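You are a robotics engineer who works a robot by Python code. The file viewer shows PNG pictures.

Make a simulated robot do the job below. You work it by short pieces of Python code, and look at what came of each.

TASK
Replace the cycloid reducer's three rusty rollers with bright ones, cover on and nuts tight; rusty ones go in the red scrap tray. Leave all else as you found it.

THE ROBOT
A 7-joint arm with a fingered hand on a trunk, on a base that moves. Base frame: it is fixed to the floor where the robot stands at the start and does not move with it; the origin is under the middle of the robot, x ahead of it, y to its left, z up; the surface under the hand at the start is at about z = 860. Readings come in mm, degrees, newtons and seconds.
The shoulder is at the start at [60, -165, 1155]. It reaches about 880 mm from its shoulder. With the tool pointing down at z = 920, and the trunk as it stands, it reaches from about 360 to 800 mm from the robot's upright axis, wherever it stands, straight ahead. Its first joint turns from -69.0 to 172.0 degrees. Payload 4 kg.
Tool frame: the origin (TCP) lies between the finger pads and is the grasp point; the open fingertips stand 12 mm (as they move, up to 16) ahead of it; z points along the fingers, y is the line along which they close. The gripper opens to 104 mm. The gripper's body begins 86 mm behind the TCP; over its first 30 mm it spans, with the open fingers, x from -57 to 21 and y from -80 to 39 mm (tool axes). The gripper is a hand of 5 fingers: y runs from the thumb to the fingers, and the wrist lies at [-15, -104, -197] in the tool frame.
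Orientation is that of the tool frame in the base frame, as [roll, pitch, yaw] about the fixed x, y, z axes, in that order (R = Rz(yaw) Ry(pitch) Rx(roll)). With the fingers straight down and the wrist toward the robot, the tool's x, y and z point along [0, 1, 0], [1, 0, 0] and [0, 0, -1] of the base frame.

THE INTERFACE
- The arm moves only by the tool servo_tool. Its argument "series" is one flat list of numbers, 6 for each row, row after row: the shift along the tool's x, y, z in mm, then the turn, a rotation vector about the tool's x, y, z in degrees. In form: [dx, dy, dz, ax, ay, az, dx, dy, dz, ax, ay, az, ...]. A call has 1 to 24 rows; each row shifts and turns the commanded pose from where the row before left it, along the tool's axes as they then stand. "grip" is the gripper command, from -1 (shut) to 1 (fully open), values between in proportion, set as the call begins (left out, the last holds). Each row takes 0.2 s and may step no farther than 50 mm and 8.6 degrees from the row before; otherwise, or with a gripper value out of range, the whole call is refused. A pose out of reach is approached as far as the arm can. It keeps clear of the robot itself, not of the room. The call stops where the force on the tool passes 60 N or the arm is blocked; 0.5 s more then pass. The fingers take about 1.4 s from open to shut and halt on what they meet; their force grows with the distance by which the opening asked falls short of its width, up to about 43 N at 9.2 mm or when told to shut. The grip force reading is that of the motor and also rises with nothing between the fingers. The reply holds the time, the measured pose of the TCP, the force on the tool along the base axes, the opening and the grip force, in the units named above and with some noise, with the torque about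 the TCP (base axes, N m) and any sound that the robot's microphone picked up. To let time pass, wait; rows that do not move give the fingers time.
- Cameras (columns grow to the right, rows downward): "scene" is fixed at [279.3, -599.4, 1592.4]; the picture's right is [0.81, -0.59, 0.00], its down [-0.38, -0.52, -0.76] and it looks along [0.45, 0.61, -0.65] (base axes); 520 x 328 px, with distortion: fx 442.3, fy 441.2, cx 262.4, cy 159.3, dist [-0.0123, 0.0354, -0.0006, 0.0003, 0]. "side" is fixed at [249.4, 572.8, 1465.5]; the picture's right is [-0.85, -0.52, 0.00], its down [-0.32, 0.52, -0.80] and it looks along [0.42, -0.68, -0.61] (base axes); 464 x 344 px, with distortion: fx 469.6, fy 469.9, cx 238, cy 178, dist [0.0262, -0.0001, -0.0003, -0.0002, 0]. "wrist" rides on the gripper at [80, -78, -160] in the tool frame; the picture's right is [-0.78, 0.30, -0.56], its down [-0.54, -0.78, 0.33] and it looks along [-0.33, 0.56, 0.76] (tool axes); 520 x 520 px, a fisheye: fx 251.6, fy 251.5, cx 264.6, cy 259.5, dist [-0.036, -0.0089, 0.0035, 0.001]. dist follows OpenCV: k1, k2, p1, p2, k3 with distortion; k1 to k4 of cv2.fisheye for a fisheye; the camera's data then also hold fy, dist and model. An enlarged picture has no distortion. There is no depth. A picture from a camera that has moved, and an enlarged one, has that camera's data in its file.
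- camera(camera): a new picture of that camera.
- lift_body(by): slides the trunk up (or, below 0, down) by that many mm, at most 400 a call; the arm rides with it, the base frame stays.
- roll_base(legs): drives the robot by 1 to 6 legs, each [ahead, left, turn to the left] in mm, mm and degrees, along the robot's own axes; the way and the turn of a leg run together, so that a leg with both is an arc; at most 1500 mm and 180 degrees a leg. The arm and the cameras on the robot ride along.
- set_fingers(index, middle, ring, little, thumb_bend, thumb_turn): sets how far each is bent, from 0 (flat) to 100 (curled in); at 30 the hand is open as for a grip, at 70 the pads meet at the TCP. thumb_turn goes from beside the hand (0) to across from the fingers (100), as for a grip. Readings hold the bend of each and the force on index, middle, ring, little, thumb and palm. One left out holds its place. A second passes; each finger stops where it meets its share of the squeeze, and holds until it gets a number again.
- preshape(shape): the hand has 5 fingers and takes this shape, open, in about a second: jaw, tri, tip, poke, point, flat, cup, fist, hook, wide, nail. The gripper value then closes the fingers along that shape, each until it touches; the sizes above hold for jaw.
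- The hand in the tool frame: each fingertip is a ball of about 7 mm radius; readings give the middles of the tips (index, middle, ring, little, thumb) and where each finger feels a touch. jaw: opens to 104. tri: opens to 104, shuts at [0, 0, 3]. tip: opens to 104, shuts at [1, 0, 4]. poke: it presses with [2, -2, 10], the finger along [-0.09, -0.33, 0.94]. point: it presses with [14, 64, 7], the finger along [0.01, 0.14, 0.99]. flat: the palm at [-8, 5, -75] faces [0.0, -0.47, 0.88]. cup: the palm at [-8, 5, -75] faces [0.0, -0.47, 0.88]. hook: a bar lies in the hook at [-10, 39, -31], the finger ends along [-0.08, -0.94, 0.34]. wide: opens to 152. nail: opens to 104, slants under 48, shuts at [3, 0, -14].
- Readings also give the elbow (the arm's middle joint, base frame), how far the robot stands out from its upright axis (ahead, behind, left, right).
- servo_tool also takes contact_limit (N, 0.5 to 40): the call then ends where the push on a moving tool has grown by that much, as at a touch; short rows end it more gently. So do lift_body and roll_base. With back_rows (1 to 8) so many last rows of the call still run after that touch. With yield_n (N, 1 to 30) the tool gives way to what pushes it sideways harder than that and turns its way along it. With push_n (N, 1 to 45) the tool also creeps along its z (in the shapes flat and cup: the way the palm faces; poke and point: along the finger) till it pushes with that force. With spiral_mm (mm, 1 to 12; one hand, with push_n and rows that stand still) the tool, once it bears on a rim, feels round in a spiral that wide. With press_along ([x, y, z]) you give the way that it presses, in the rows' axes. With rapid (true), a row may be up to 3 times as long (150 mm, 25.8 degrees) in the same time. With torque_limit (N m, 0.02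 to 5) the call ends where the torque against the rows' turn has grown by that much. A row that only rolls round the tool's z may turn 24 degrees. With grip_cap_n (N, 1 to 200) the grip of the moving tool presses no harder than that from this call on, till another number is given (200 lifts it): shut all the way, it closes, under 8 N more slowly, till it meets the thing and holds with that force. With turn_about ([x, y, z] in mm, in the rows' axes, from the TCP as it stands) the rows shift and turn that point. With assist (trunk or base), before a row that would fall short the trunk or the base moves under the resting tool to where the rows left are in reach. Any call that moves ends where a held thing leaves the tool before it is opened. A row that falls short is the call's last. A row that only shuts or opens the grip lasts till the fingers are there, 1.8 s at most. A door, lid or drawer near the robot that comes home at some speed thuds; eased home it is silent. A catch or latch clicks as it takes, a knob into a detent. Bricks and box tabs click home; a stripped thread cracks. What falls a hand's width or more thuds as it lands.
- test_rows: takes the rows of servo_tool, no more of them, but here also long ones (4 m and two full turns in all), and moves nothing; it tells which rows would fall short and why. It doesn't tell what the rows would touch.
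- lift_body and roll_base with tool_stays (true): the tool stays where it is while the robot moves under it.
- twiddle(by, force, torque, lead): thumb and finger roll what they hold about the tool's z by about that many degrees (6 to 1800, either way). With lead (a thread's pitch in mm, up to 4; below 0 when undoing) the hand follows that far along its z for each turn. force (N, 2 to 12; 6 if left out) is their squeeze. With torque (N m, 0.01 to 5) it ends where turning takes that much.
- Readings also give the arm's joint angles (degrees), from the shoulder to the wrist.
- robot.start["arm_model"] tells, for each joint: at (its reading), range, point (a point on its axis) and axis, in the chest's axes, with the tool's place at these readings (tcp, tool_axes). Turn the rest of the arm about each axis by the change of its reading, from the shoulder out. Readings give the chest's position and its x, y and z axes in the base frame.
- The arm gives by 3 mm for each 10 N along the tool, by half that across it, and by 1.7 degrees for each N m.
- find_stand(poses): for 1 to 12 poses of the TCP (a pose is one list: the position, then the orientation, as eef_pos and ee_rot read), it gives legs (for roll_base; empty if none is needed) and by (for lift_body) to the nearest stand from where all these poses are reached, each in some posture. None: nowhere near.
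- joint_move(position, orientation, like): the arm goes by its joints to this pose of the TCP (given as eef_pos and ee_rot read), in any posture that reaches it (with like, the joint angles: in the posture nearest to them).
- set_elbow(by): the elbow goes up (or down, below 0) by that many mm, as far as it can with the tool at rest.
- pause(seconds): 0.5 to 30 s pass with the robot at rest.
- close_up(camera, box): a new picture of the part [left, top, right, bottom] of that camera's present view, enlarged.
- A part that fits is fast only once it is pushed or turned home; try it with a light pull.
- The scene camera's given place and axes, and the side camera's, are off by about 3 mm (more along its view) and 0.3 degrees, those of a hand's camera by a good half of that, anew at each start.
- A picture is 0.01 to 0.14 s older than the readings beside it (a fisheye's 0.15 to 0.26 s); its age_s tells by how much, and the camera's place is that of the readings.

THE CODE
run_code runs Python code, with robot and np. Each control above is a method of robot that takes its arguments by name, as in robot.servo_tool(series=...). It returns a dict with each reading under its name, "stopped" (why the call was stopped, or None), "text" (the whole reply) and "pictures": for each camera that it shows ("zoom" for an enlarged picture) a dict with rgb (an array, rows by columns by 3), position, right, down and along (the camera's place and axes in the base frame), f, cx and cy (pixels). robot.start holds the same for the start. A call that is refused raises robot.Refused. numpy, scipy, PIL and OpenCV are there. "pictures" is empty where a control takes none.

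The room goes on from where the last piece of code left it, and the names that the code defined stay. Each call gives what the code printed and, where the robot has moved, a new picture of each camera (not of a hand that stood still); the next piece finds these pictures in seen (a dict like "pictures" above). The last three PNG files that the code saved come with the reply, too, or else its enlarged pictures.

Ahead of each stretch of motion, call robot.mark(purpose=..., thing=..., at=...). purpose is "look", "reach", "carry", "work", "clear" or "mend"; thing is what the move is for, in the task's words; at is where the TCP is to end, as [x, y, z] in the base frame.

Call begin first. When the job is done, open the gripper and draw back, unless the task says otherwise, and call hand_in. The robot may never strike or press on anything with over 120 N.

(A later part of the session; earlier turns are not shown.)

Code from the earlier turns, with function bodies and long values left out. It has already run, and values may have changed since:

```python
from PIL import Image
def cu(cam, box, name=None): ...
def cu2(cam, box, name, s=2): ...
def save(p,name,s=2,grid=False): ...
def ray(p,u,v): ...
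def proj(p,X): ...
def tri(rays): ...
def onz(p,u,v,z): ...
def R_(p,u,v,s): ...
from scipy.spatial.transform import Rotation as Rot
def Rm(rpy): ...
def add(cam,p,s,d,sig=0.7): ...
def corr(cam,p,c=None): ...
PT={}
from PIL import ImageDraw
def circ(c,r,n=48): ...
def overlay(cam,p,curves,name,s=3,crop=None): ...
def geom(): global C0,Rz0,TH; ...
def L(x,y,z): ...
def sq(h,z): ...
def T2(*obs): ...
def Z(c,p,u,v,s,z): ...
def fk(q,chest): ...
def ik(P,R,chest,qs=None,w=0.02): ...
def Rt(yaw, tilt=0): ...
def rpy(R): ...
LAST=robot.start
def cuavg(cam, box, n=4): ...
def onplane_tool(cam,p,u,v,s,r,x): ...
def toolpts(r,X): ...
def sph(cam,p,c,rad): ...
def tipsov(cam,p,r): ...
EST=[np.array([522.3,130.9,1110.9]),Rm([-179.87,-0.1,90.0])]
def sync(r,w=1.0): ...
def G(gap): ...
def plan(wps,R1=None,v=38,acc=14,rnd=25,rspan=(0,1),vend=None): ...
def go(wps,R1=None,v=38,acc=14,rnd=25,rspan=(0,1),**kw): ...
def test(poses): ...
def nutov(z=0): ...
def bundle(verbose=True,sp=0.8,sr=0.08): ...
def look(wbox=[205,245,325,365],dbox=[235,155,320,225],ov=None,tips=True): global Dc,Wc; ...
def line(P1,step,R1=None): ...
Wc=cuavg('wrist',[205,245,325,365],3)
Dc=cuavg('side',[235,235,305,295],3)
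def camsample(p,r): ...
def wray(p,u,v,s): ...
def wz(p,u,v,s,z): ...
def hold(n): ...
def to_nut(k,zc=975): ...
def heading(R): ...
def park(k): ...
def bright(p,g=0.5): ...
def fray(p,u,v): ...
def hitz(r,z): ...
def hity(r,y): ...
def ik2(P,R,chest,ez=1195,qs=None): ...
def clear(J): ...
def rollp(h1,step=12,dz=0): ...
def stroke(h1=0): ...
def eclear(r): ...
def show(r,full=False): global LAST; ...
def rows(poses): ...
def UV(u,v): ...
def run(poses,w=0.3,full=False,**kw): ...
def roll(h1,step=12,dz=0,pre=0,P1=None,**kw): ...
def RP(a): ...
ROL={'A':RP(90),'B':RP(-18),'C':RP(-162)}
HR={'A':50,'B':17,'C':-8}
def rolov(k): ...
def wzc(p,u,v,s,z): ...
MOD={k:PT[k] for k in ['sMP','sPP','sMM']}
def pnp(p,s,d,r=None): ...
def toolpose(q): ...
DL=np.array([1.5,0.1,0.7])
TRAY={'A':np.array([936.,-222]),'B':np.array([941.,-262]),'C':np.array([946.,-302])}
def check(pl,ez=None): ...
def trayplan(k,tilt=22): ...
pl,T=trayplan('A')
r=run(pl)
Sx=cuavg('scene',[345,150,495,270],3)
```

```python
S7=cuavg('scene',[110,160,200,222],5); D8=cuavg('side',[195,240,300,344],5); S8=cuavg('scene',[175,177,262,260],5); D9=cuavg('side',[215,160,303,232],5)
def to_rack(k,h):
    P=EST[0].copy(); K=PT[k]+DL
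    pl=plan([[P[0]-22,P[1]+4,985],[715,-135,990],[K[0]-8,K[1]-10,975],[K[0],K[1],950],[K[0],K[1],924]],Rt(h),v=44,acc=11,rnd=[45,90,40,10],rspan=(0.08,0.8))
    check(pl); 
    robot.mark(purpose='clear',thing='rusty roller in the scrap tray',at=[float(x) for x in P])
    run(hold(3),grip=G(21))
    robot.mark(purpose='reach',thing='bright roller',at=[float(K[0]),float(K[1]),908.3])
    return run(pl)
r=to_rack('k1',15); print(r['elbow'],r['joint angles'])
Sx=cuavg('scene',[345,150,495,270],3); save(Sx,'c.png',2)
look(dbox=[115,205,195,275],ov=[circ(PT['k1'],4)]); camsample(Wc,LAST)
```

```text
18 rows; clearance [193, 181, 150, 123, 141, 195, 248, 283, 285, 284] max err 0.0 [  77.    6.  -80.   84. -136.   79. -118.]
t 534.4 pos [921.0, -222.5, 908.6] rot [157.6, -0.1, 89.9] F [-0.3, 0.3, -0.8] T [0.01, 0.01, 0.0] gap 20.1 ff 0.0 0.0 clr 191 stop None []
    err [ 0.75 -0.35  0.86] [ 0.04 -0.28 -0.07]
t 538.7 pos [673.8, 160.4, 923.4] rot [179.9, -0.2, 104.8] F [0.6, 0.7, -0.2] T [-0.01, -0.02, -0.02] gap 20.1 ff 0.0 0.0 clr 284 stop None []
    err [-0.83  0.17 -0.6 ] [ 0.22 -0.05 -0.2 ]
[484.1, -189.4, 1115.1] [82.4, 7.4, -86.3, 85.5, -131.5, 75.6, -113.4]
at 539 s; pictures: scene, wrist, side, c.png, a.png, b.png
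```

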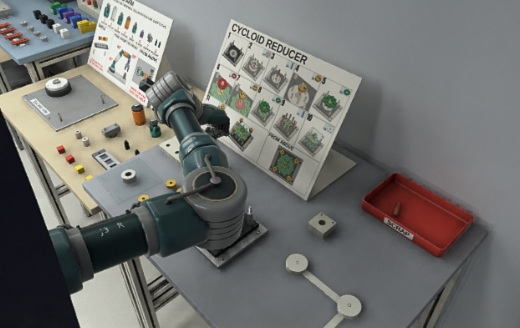

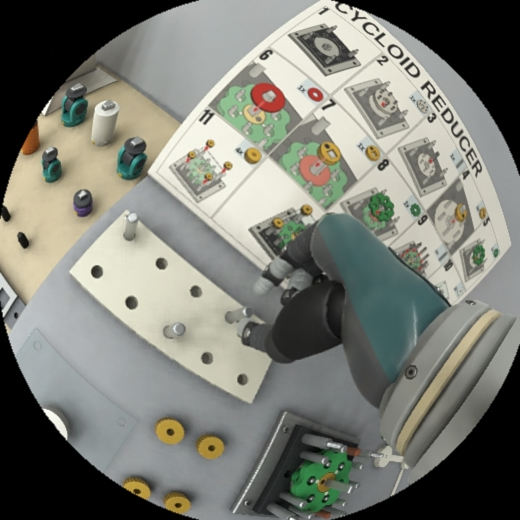

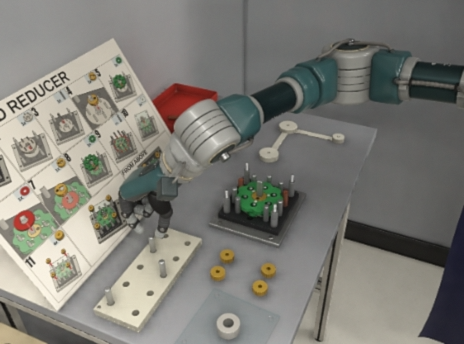

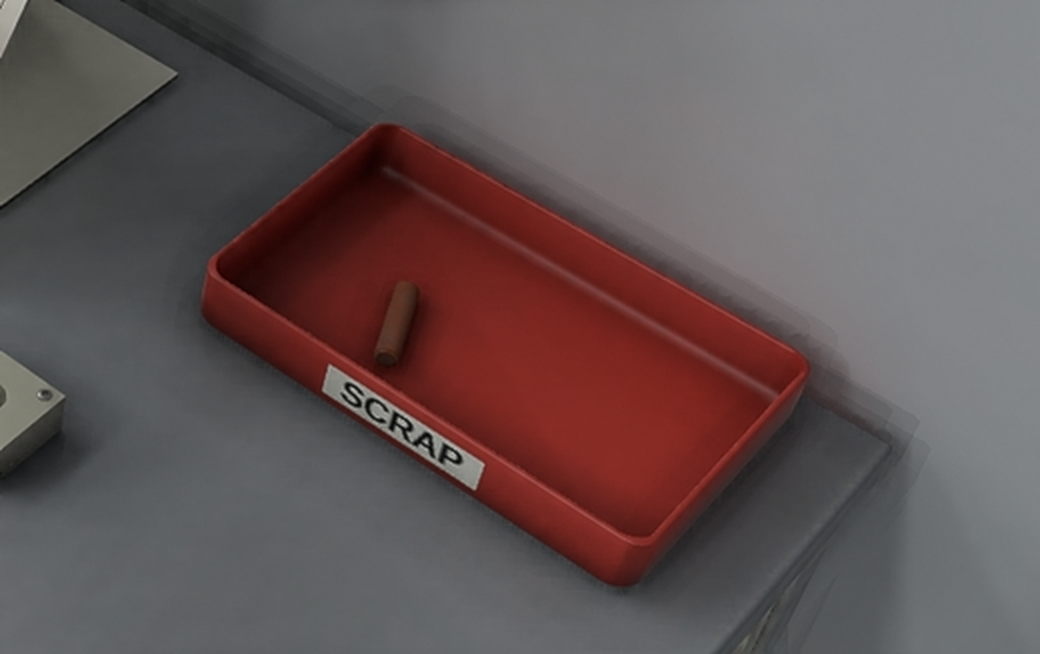

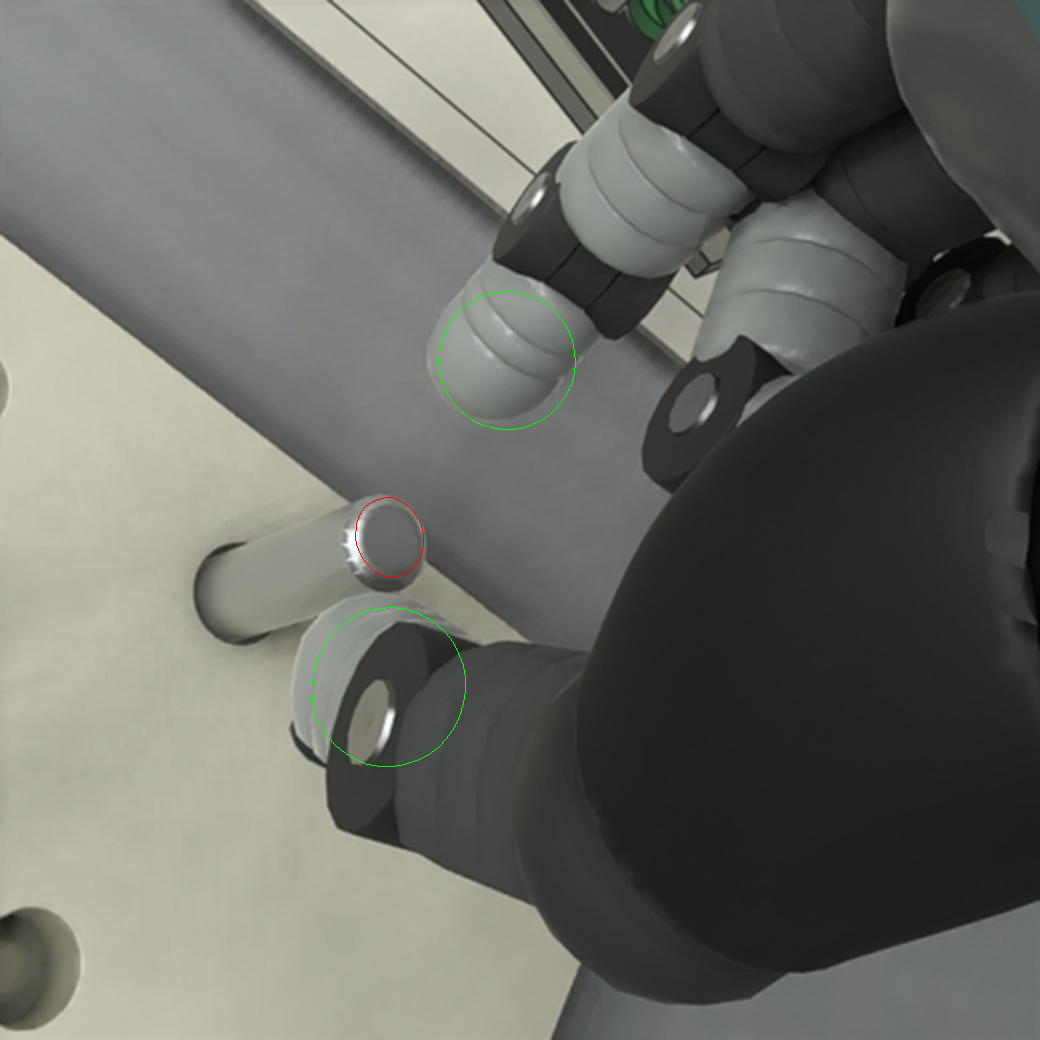

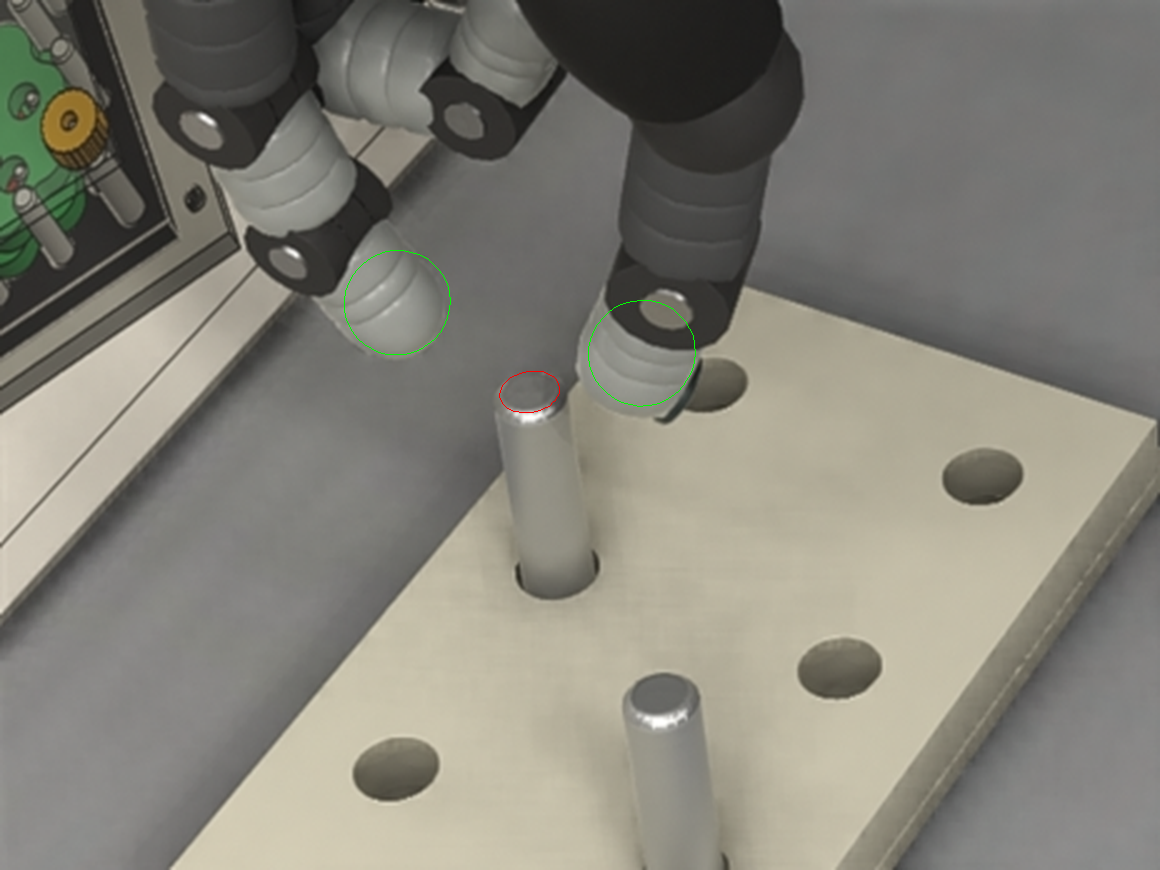

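```python
print(wzc(Wc,473,497,2,0.7)); o=wzc(Wc,391,539,2,14.9); print(o,EST[0])
def grab(o,z,h,want=(0.0,0.6)):
    T=EST[0]+EST[1]@[o[0]-want[0],o[1]-want[1],0]; T[2]=z
    r=run(line(T,4,Rt(h)),contact_limit=3)
    if not r['stopped']:
        r=run(hold(1),grip=-1,grip_cap_n=8); print(r['fingertips'][0],r['fingertips'][4],r.get('touch'))
    return r
r=grab(o,907.8,15)
look(dbox=[115,205,195,275],ov=[circ(PT['k1'],4)]); camsample(Wc,LAST)
```

```text
[-0.73  0.91  0.7 ]
[-0.63 -0.93 14.9 ] [674.38 160.28 923.82]
t 540.3 pos [672.9, 159.7, 909.7] rot [179.9, -0.2, 104.8] F [-0.9, 0.5, -0.4] T [0.0, 0.02, 0.0] gap 20.1 ff 0.0 0.1 clr 286 stop None []
    err [-0.17  0.42  1.9 ] [ 0.22 -0.05 -0.2 ]
t 541.4 pos [673.0, 159.9, 909.5] rot [179.9, -0.2, 104.8] F [0.5, 0.6, -0.6] T [-0.01, -0.02, -0.03] gap 4.3 ff 7.3 7.0 clr 286 stop None []
    err [-0.02  0.5   1.13] [ 0.15 -0.03 -0.14]
[0.4, 9.2, 4.1] [-0.2, -10.9, 3.2] [[0.1, 4.7, 4.1], None, None, None, [-1.1, -5.0, 3.0]]
at 541 s; pictures: scene, wrist, side, a.png, b.png
```

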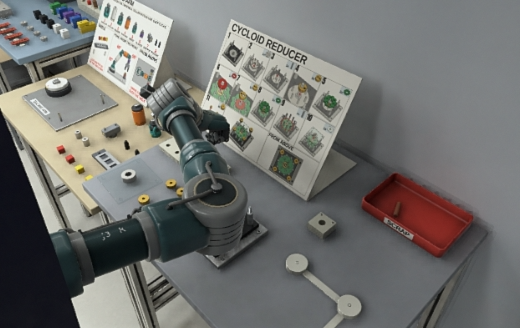

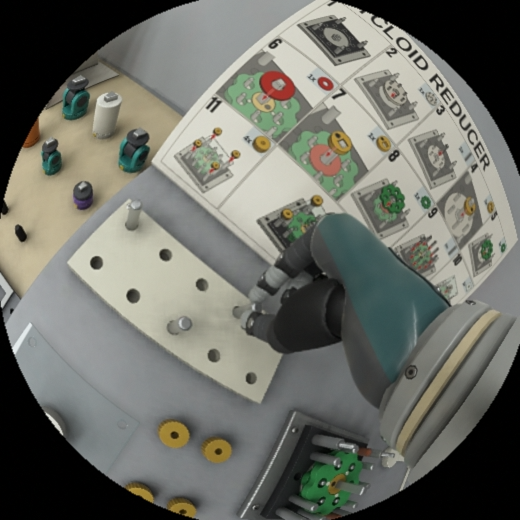

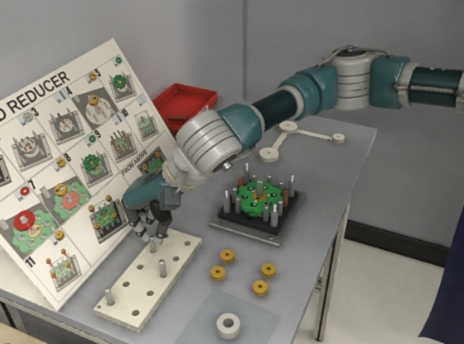

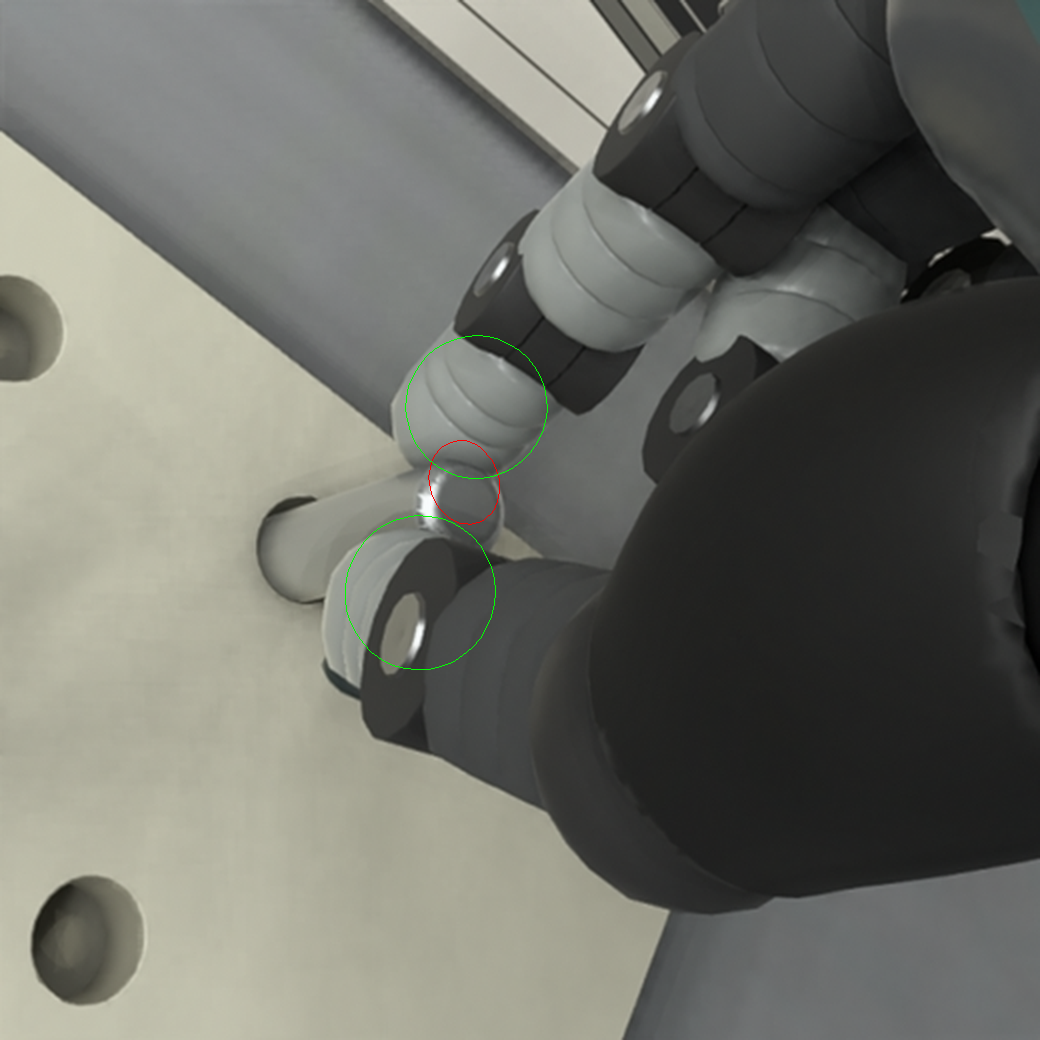

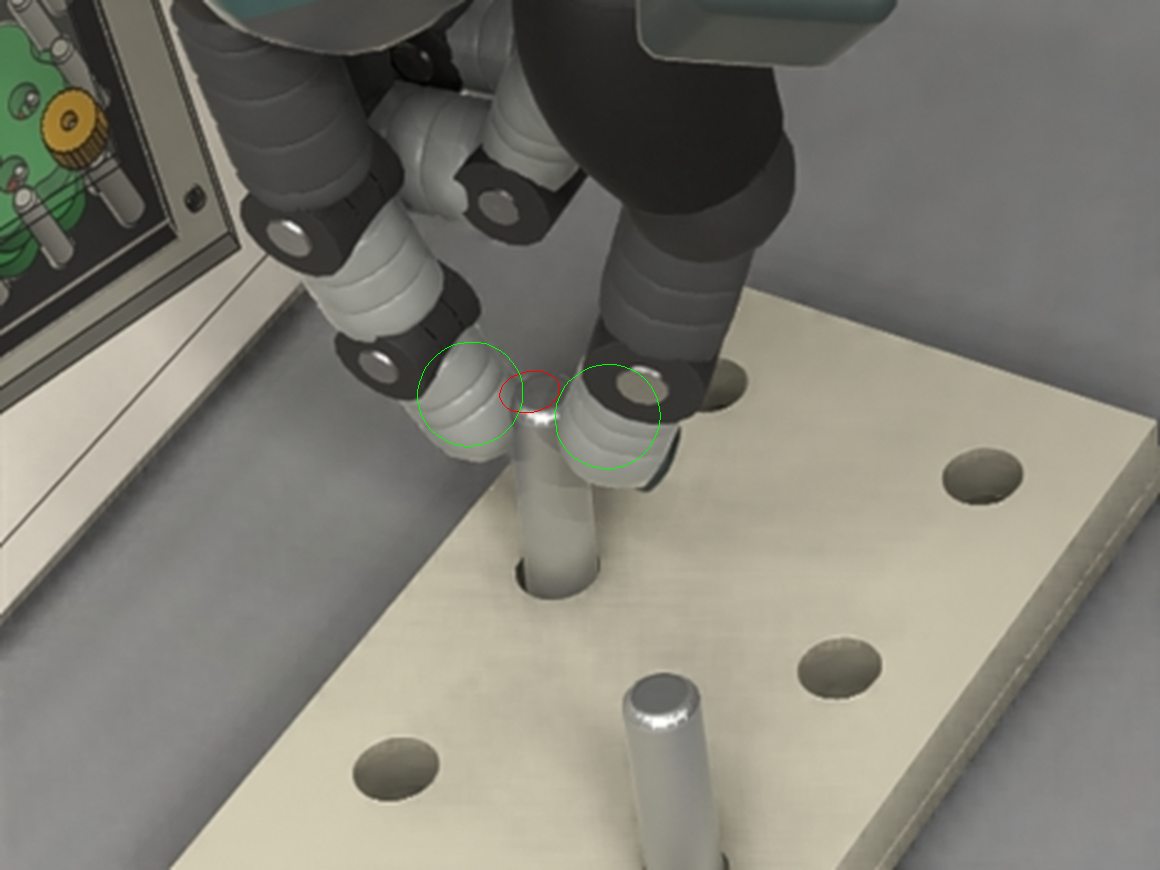

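```python
def to_socket(k,zc=982):
    P=EST[0].copy(); N=ROL[k]+DL
    robot.mark(purpose='carry',thing='bright roller into the socket',at=[float(N[0]),float(N[1]),914.8])
    r=run(line(P+[0,0,15],5),contact_limit=4)
    if r['stopped']: return r
    pl=plan([[P[0],P[1],zc],[N[0],N[1],zc],[N[0],N[1],951]],Rt(HR[k]),v=32,acc=9,rnd=[40,18],rspan=(0.1,0.85))
    return run(pl)
r=to_socket('A')
look(wbox=[185,255,305,375],dbox=[215,165,290,230],ov=rolov('A'),tips=False); camsample(Wc,LAST)
```

```text
t 542.7 pos [672.0, 159.6, 924.2] rot [179.9, -0.2, 104.8] F [-0.1, 0.1, -0.3] T [0.0, 0.0, -0.01] gap 3.1 ff 7.8 7.8 clr 286 stop None []
    err [-1.01  0.05  0.49] [ 0.11 -0.02 -0.1 ]
t 545.3 pos [571.2, 6.9, 951.0] rot [-179.6, 0.0, 140.1] F [1.4, 1.3, -0.5] T [-0.02, -0.01, 0.02] gap 3.1 ff 7.7 7.6 clr 144 stop None []
    err [ 0.42 -1.68  0.  ] [-0.31  0.26  0.1 ]
at 545 s; pictures: scene, wrist, side, a.png, b.png
```

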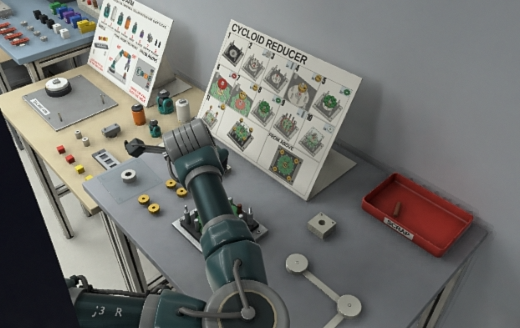

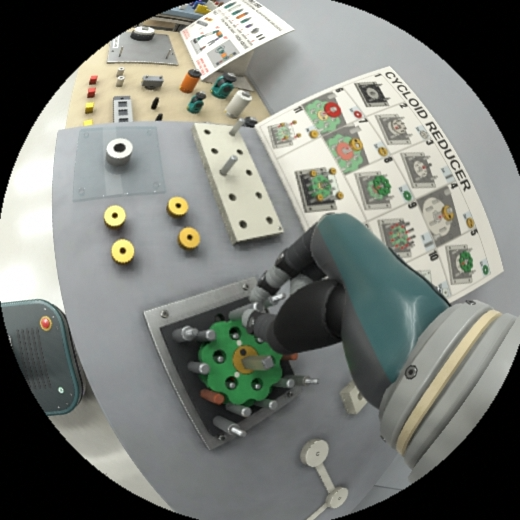

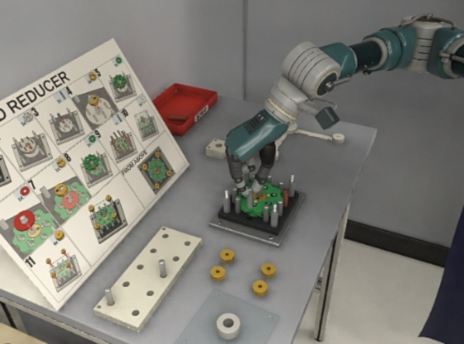

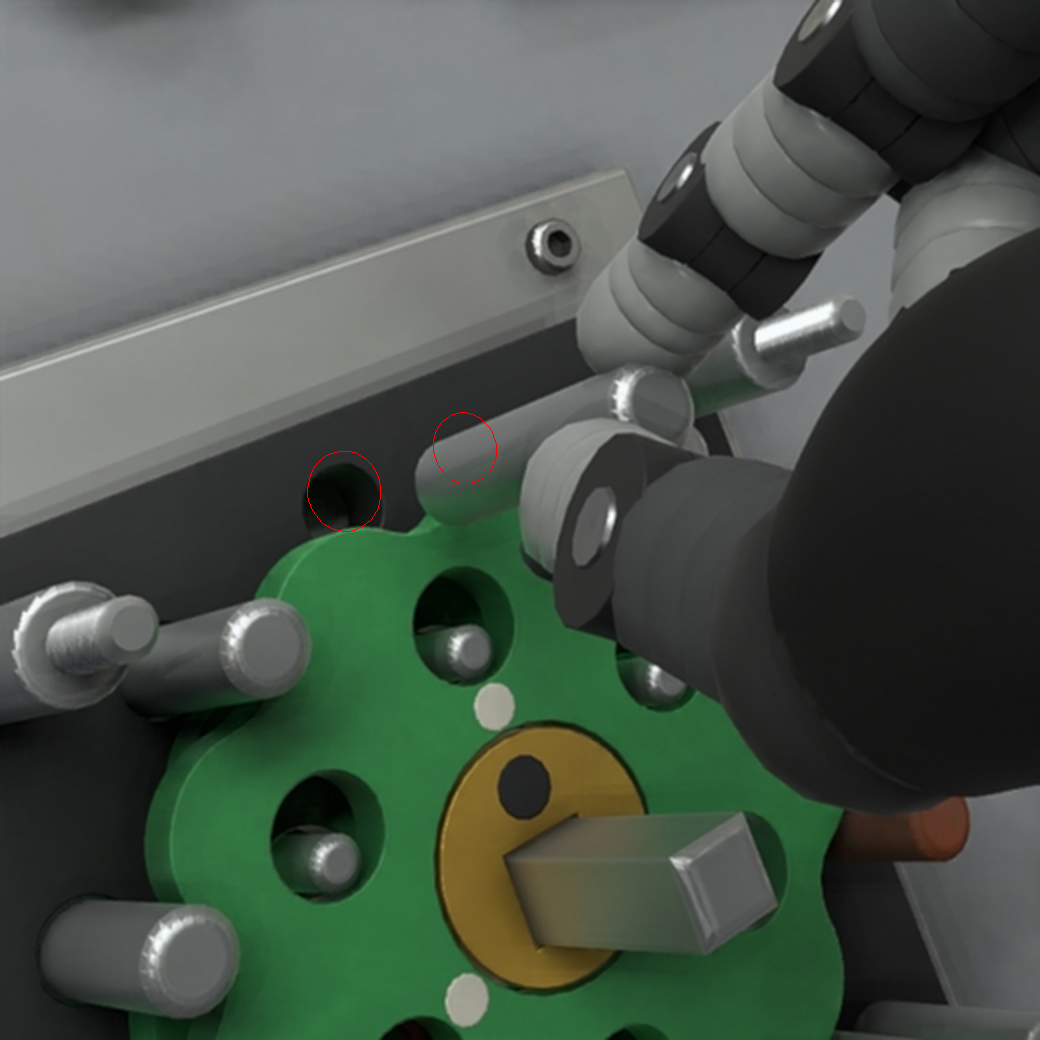

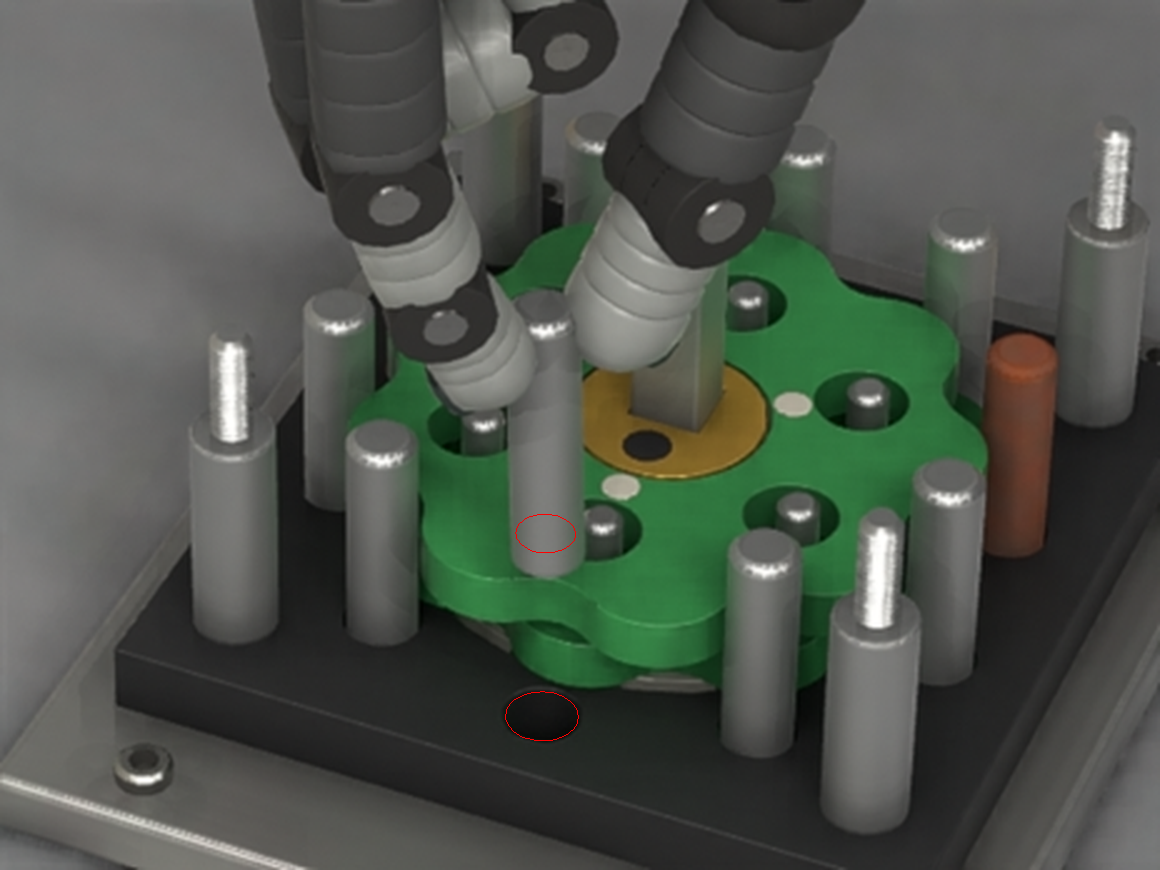

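```python
MOD['shaft']=L(0,0,935.9)
for k in 'ABC': MOD['h'+k]=np.r_[ROL[k][:2],880.7]
def ovq(q,p,curves,name,s):
    im=Image.fromarray(p['rgb']); im=im.resize((int(im.width*s),int(im.height*s)),Image.LANCZOS); d=ImageDraw.Draw(im)
    for c,col in curves: d.line([tuple(x) for x in (proj(q,c)+0.5)*s-0.5],fill=col,width=1)
    im.save(name)
def cyl(B,T,col='red'):
    a=(T-B)/np.linalg.norm(T-B); return [(circ(B+a*1,5),col),(circ(B,4),col),(circ(T-a*1,5),col),(circ(T,4),col)]
def measure(lm,wb,wt,db,dt,k,cam2='side',P2=None,s2=2.5):
    q=pnp(Wc,2,lm); P2=Dc if P2 is None else P2; q2=corr(cam2,P2)
    B,e1=tri([R_(q,*wb,2),R_(q2,*db,s2)]); T,e2=tri([R_(q,*wt,2),R_(q2,*dt,s2)])
    Pm,Rq=toolpose(q); a=(T-B)/np.linalg.norm(T-B)
    print('bottom',B,np.array(e1),'top',T,np.array(e2),'len',np.linalg.norm(T-B),'tilt deg',np.degrees(a[:2]),'\n off bottom',B[:2]-ROL[k][:2],'off top',T[:2]-ROL[k][:2],'tool',Pm,'EST',EST[0])
    cv=cyl(B,T)+[(circ(np.r_[ROL[k][:2],z],5),'lime') for z in (880.7,B[2]+1)]
    ovq(q,Wc,cv,'a.png',2); ovq(q2,P2,cv,'b.png',s2)
    return B,T
B,T=measure({'sPP':(558,243),'tPP':(851,316),'tMP':(131,628),'r126':(270,647),'r162':(194,957),'r-18':(944,820),'hA':(343,503),'shaft':(727,881)},(448,485),(654,403),(548,556),(543,305),'A')
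```

```text
pnp [ 0.79 -2.34  0.39 -0.07 -0.1   0.01] res [ 0.7  0.9  1.6 -0.7  1.6 -0.6 -0.8 -0.4 -0.7  1.  -1.5 -1.4 -0.7  2.3  0.3 -0.1]
bottom [569.75   7.04 908.55] [0.1 0.1] top [570.51   8.42 952.49] [0.13 0.13] len 43.972493264970176 tilt deg [0.99 1.8 ] 
 off bottom [ 0.47 -1.44] off top [ 1.22 -0.06] tool [570.26   8.51 952.4 ] EST [570.91   8.08 951.  ]
at 545 s; pictures: a.png, b.png
```

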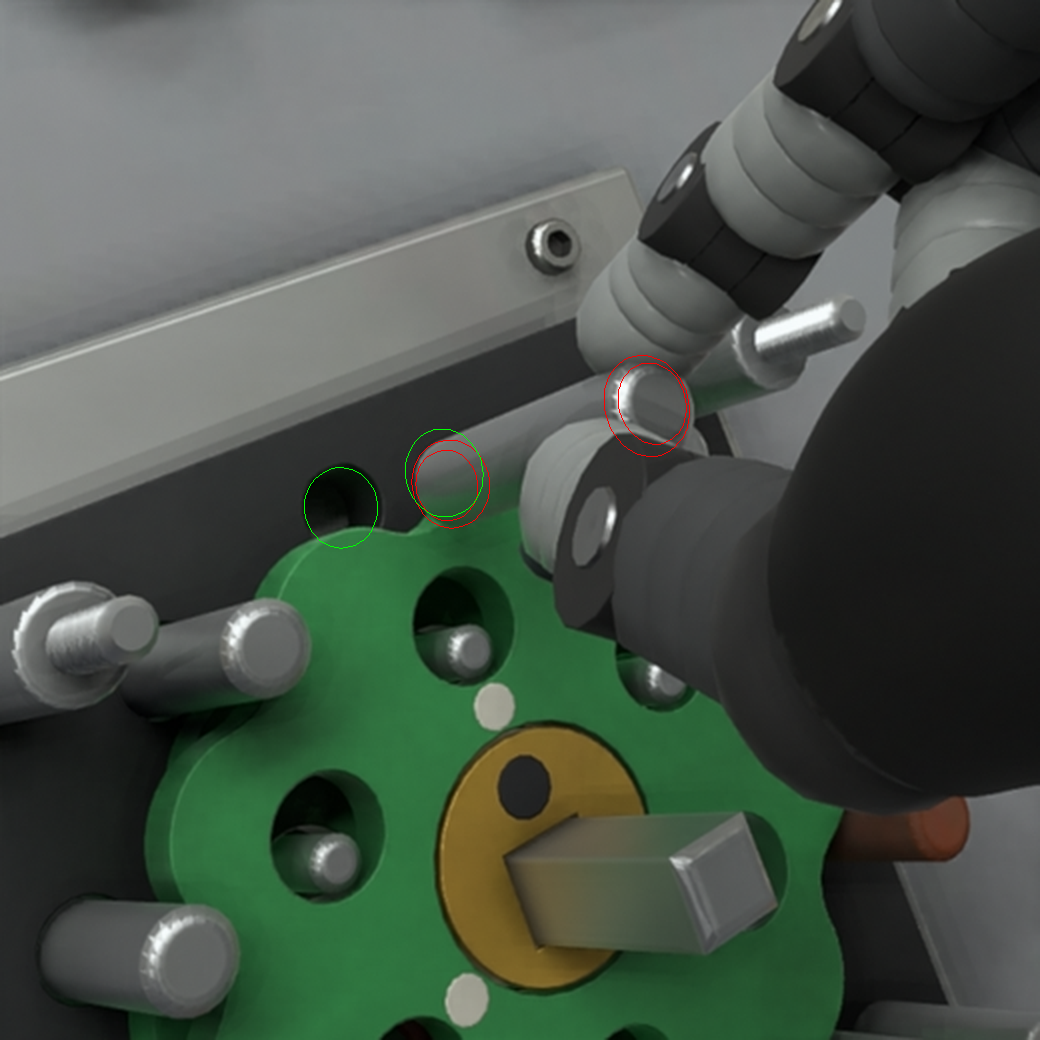

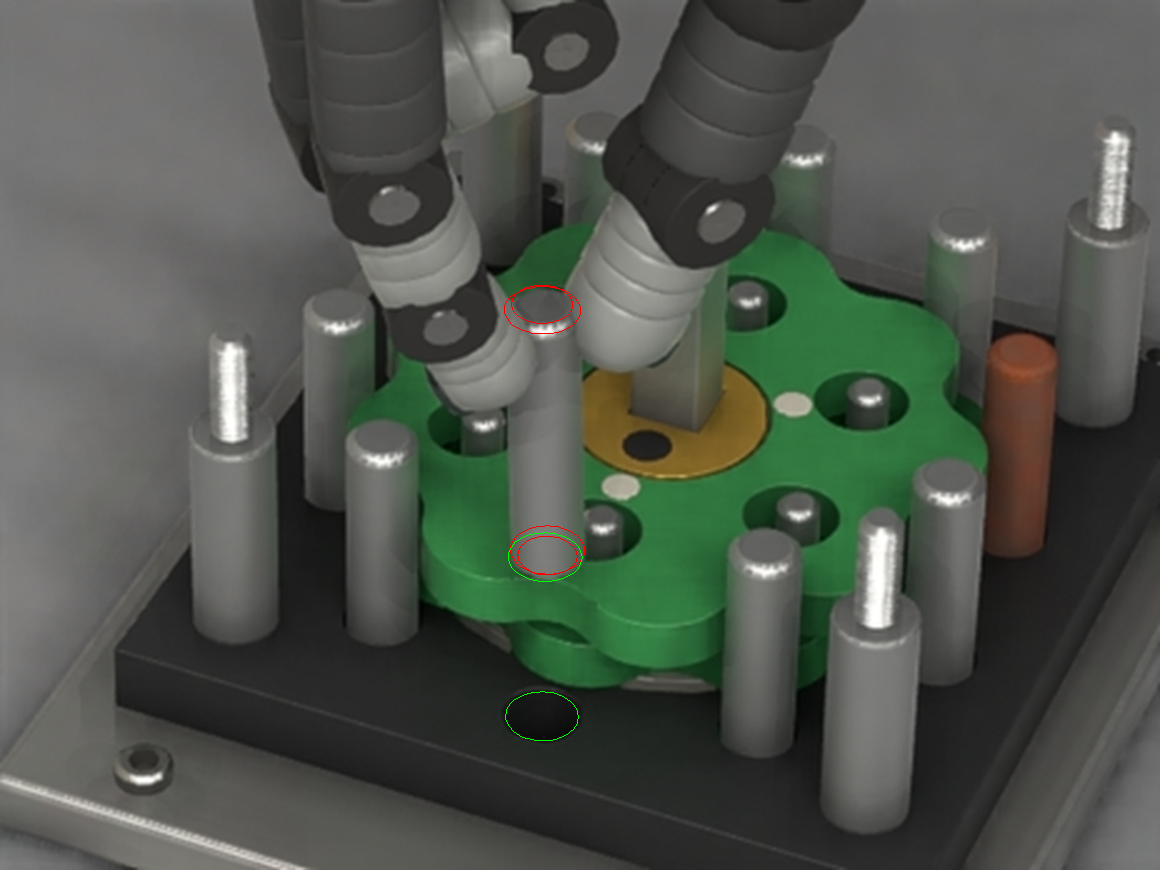

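```python
def insert(B,T,k,out=0.25,gain=0.85):
    a=(T-B)/np.linalg.norm(T-B); dR=Rot.from_rotvec(gain*np.cross(a,[0,0,1])).as_matrix()
    rad=(ROL[k]-C0)[:2]/48; Bt=np.r_[ROL[k][:2]+out*rad,B[2]-3]
    Ptool=T.copy()  # the grasp point lies at the roller's top
    d=Bt+dR@(Ptool-B)-Ptool; P1=EST[0]+d; R1=dR@EST[1]
    pl=line(P1,1.6,R1); depth=(T[2]+d[2])-914.2; n=int(np.ceil(depth/4))
    pl+=[(P1+[0,0,-depth*(i+1)/n],R1) for i in range(n)]
    print('shift',d,'end',pl[-1][0])
    return run(pl,contact_limit=3,w=0.2)
r=insert(B,T,'A')
look(wbox=[185,255,305,375],dbox=[215,165,290,230],ov=rolov('A'),tips=False); camsample(Wc,LAST)
```

```text
shift [-1.14  0.52 -2.97] end [569.77   8.59 912.71]
t 548.2 pos [569.6, 9.6, 913.9] rot [178.5, 0.0, 140.1] F [-1.1, 0.8, -0.7] T [0.03, -0.04, -0.01] gap 0.0 ff 1.3 0.3 clr 136 stop None []
    err [-0.17  1.01  1.19] [-0.29 -0.2   0.07]
at 548 s; pictures: scene, wrist, side, a.png, b.png
```

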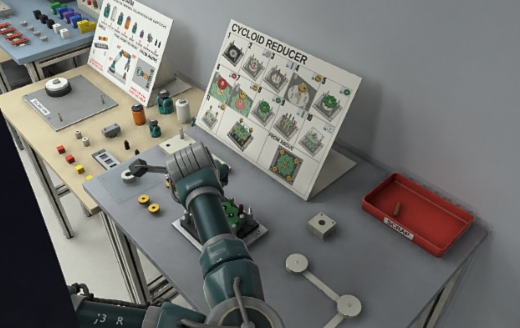

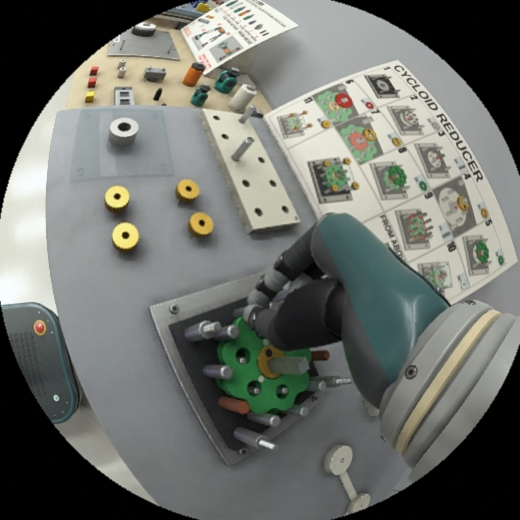

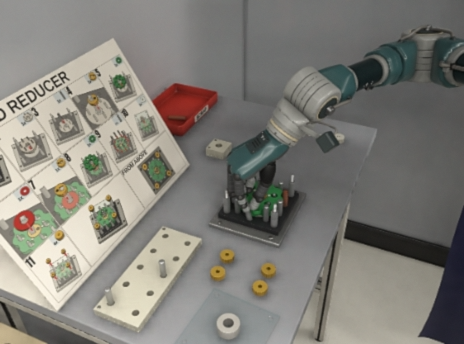

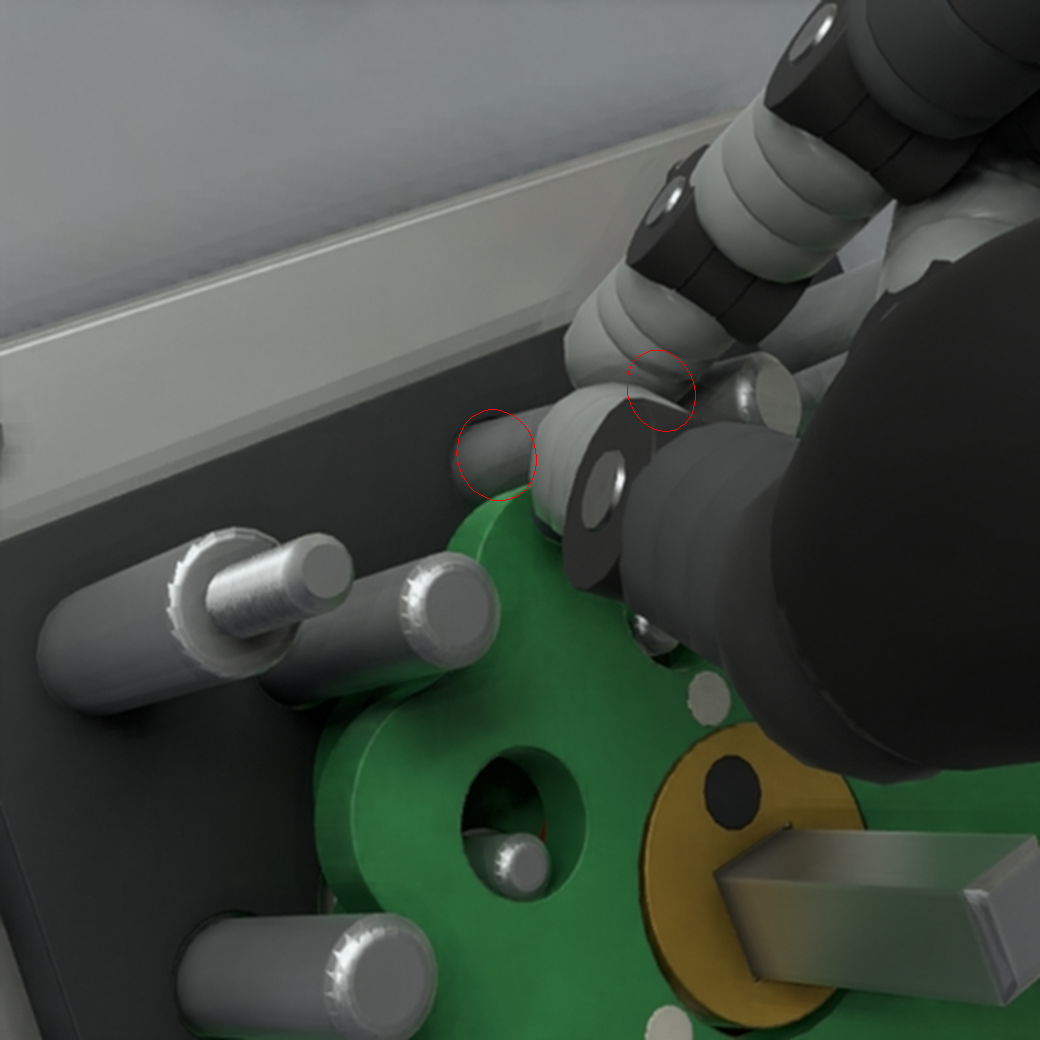

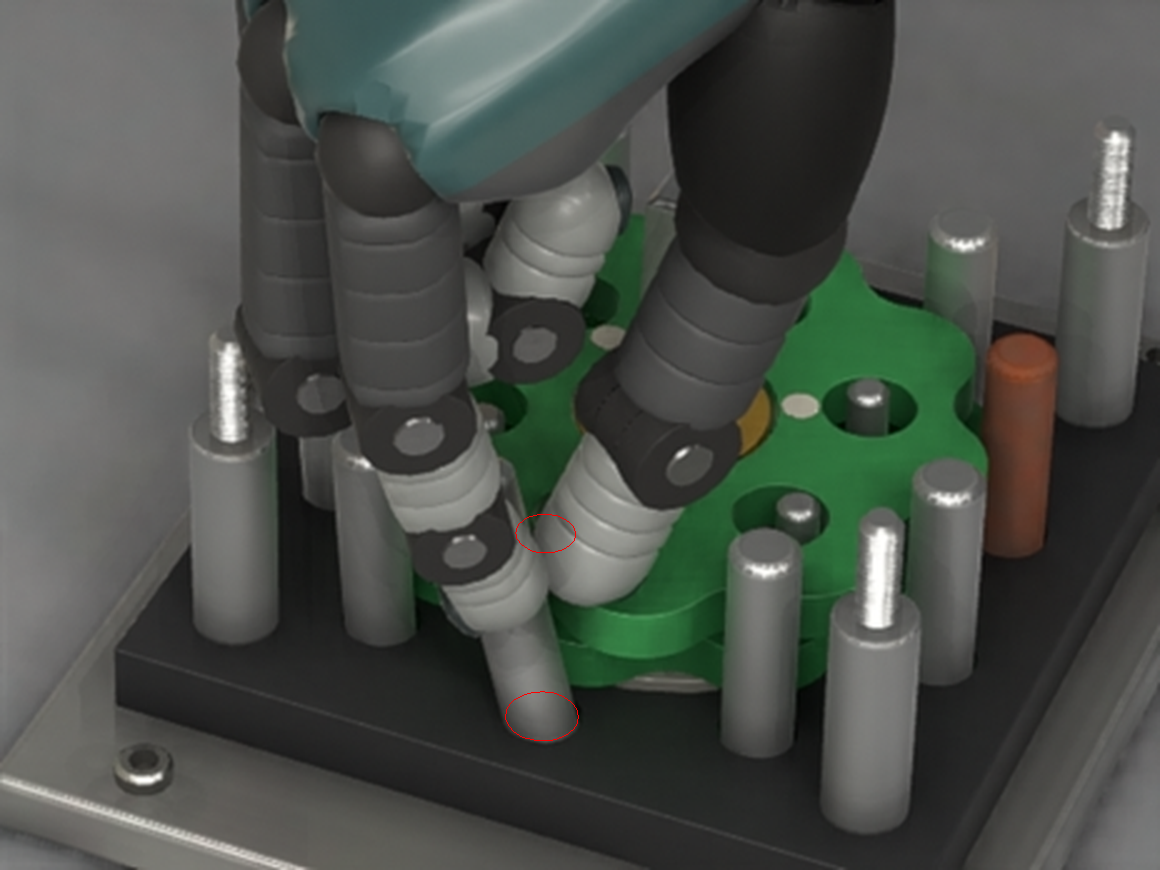

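```python
print(LAST['text'])
Wa=cuavg('wrist',[215,270,295,350],4); save(bright(Wa,0.7),'a.png',2)
Da=cuavg('side',[225,180,280,228],4); save(bright(Da,0.8),'b.png',2.5)
Sa=cuavg('scene',[175,177,262,260],4); save(bright(Sa,0.7),'c.png',3)
```

```text
time: 548.2
eef_pos: [569.6, 9.6, 913.9]
ee_rot: [178.5, 0.0, 140.1]
contact_force: [-1.1, 0.8, -0.7]
ft_torque: [0.03, -0.04, -0.01]
finger_gap: 0.0
grasp_force: 2.6
shape: tip
bend: [68.0, 94.0, 96.0, 97.0, 70.0, 100.0]
finger forces: [1.3, 0.0, 0.0, 0.1, 0.3, 0.0]
fingertips: [[1.1, 6.6, 3.5], [-9.1, -3.9, -48.8], [-25.3, -7.9, -56.3], [-36.4, -7.8, -62.4], [-0.2, -5.6, 3.0]]
touch: [[-3.7, 6.1, 5.7], -, -, -, -]
joint angles: [75.8, 43.5, -81.7, 118.7, -117.2, 58.8, -151.6]
elbow: [403.3, -387.0, 1092.0]
joints allow a turn about the tool's z of: [330.0, -10.0]
trunk travel left (down, up): [-650.0, 260.0]
robot x, y, heading: [86.5, -0.2, 0.0]
stands out: [542.0, 240.0, 240.0, 455.0]
chest position: [91.0, -1.2, 1155.1]
chest axes: [[1.0, 0.0001, -0.0023], [-0.0001, 1.0, 0.0021], [0.0023, -0.0021, 1.0]]
stops so far: 1
at 548 s; pictures: a.png, b.png, c.png
```

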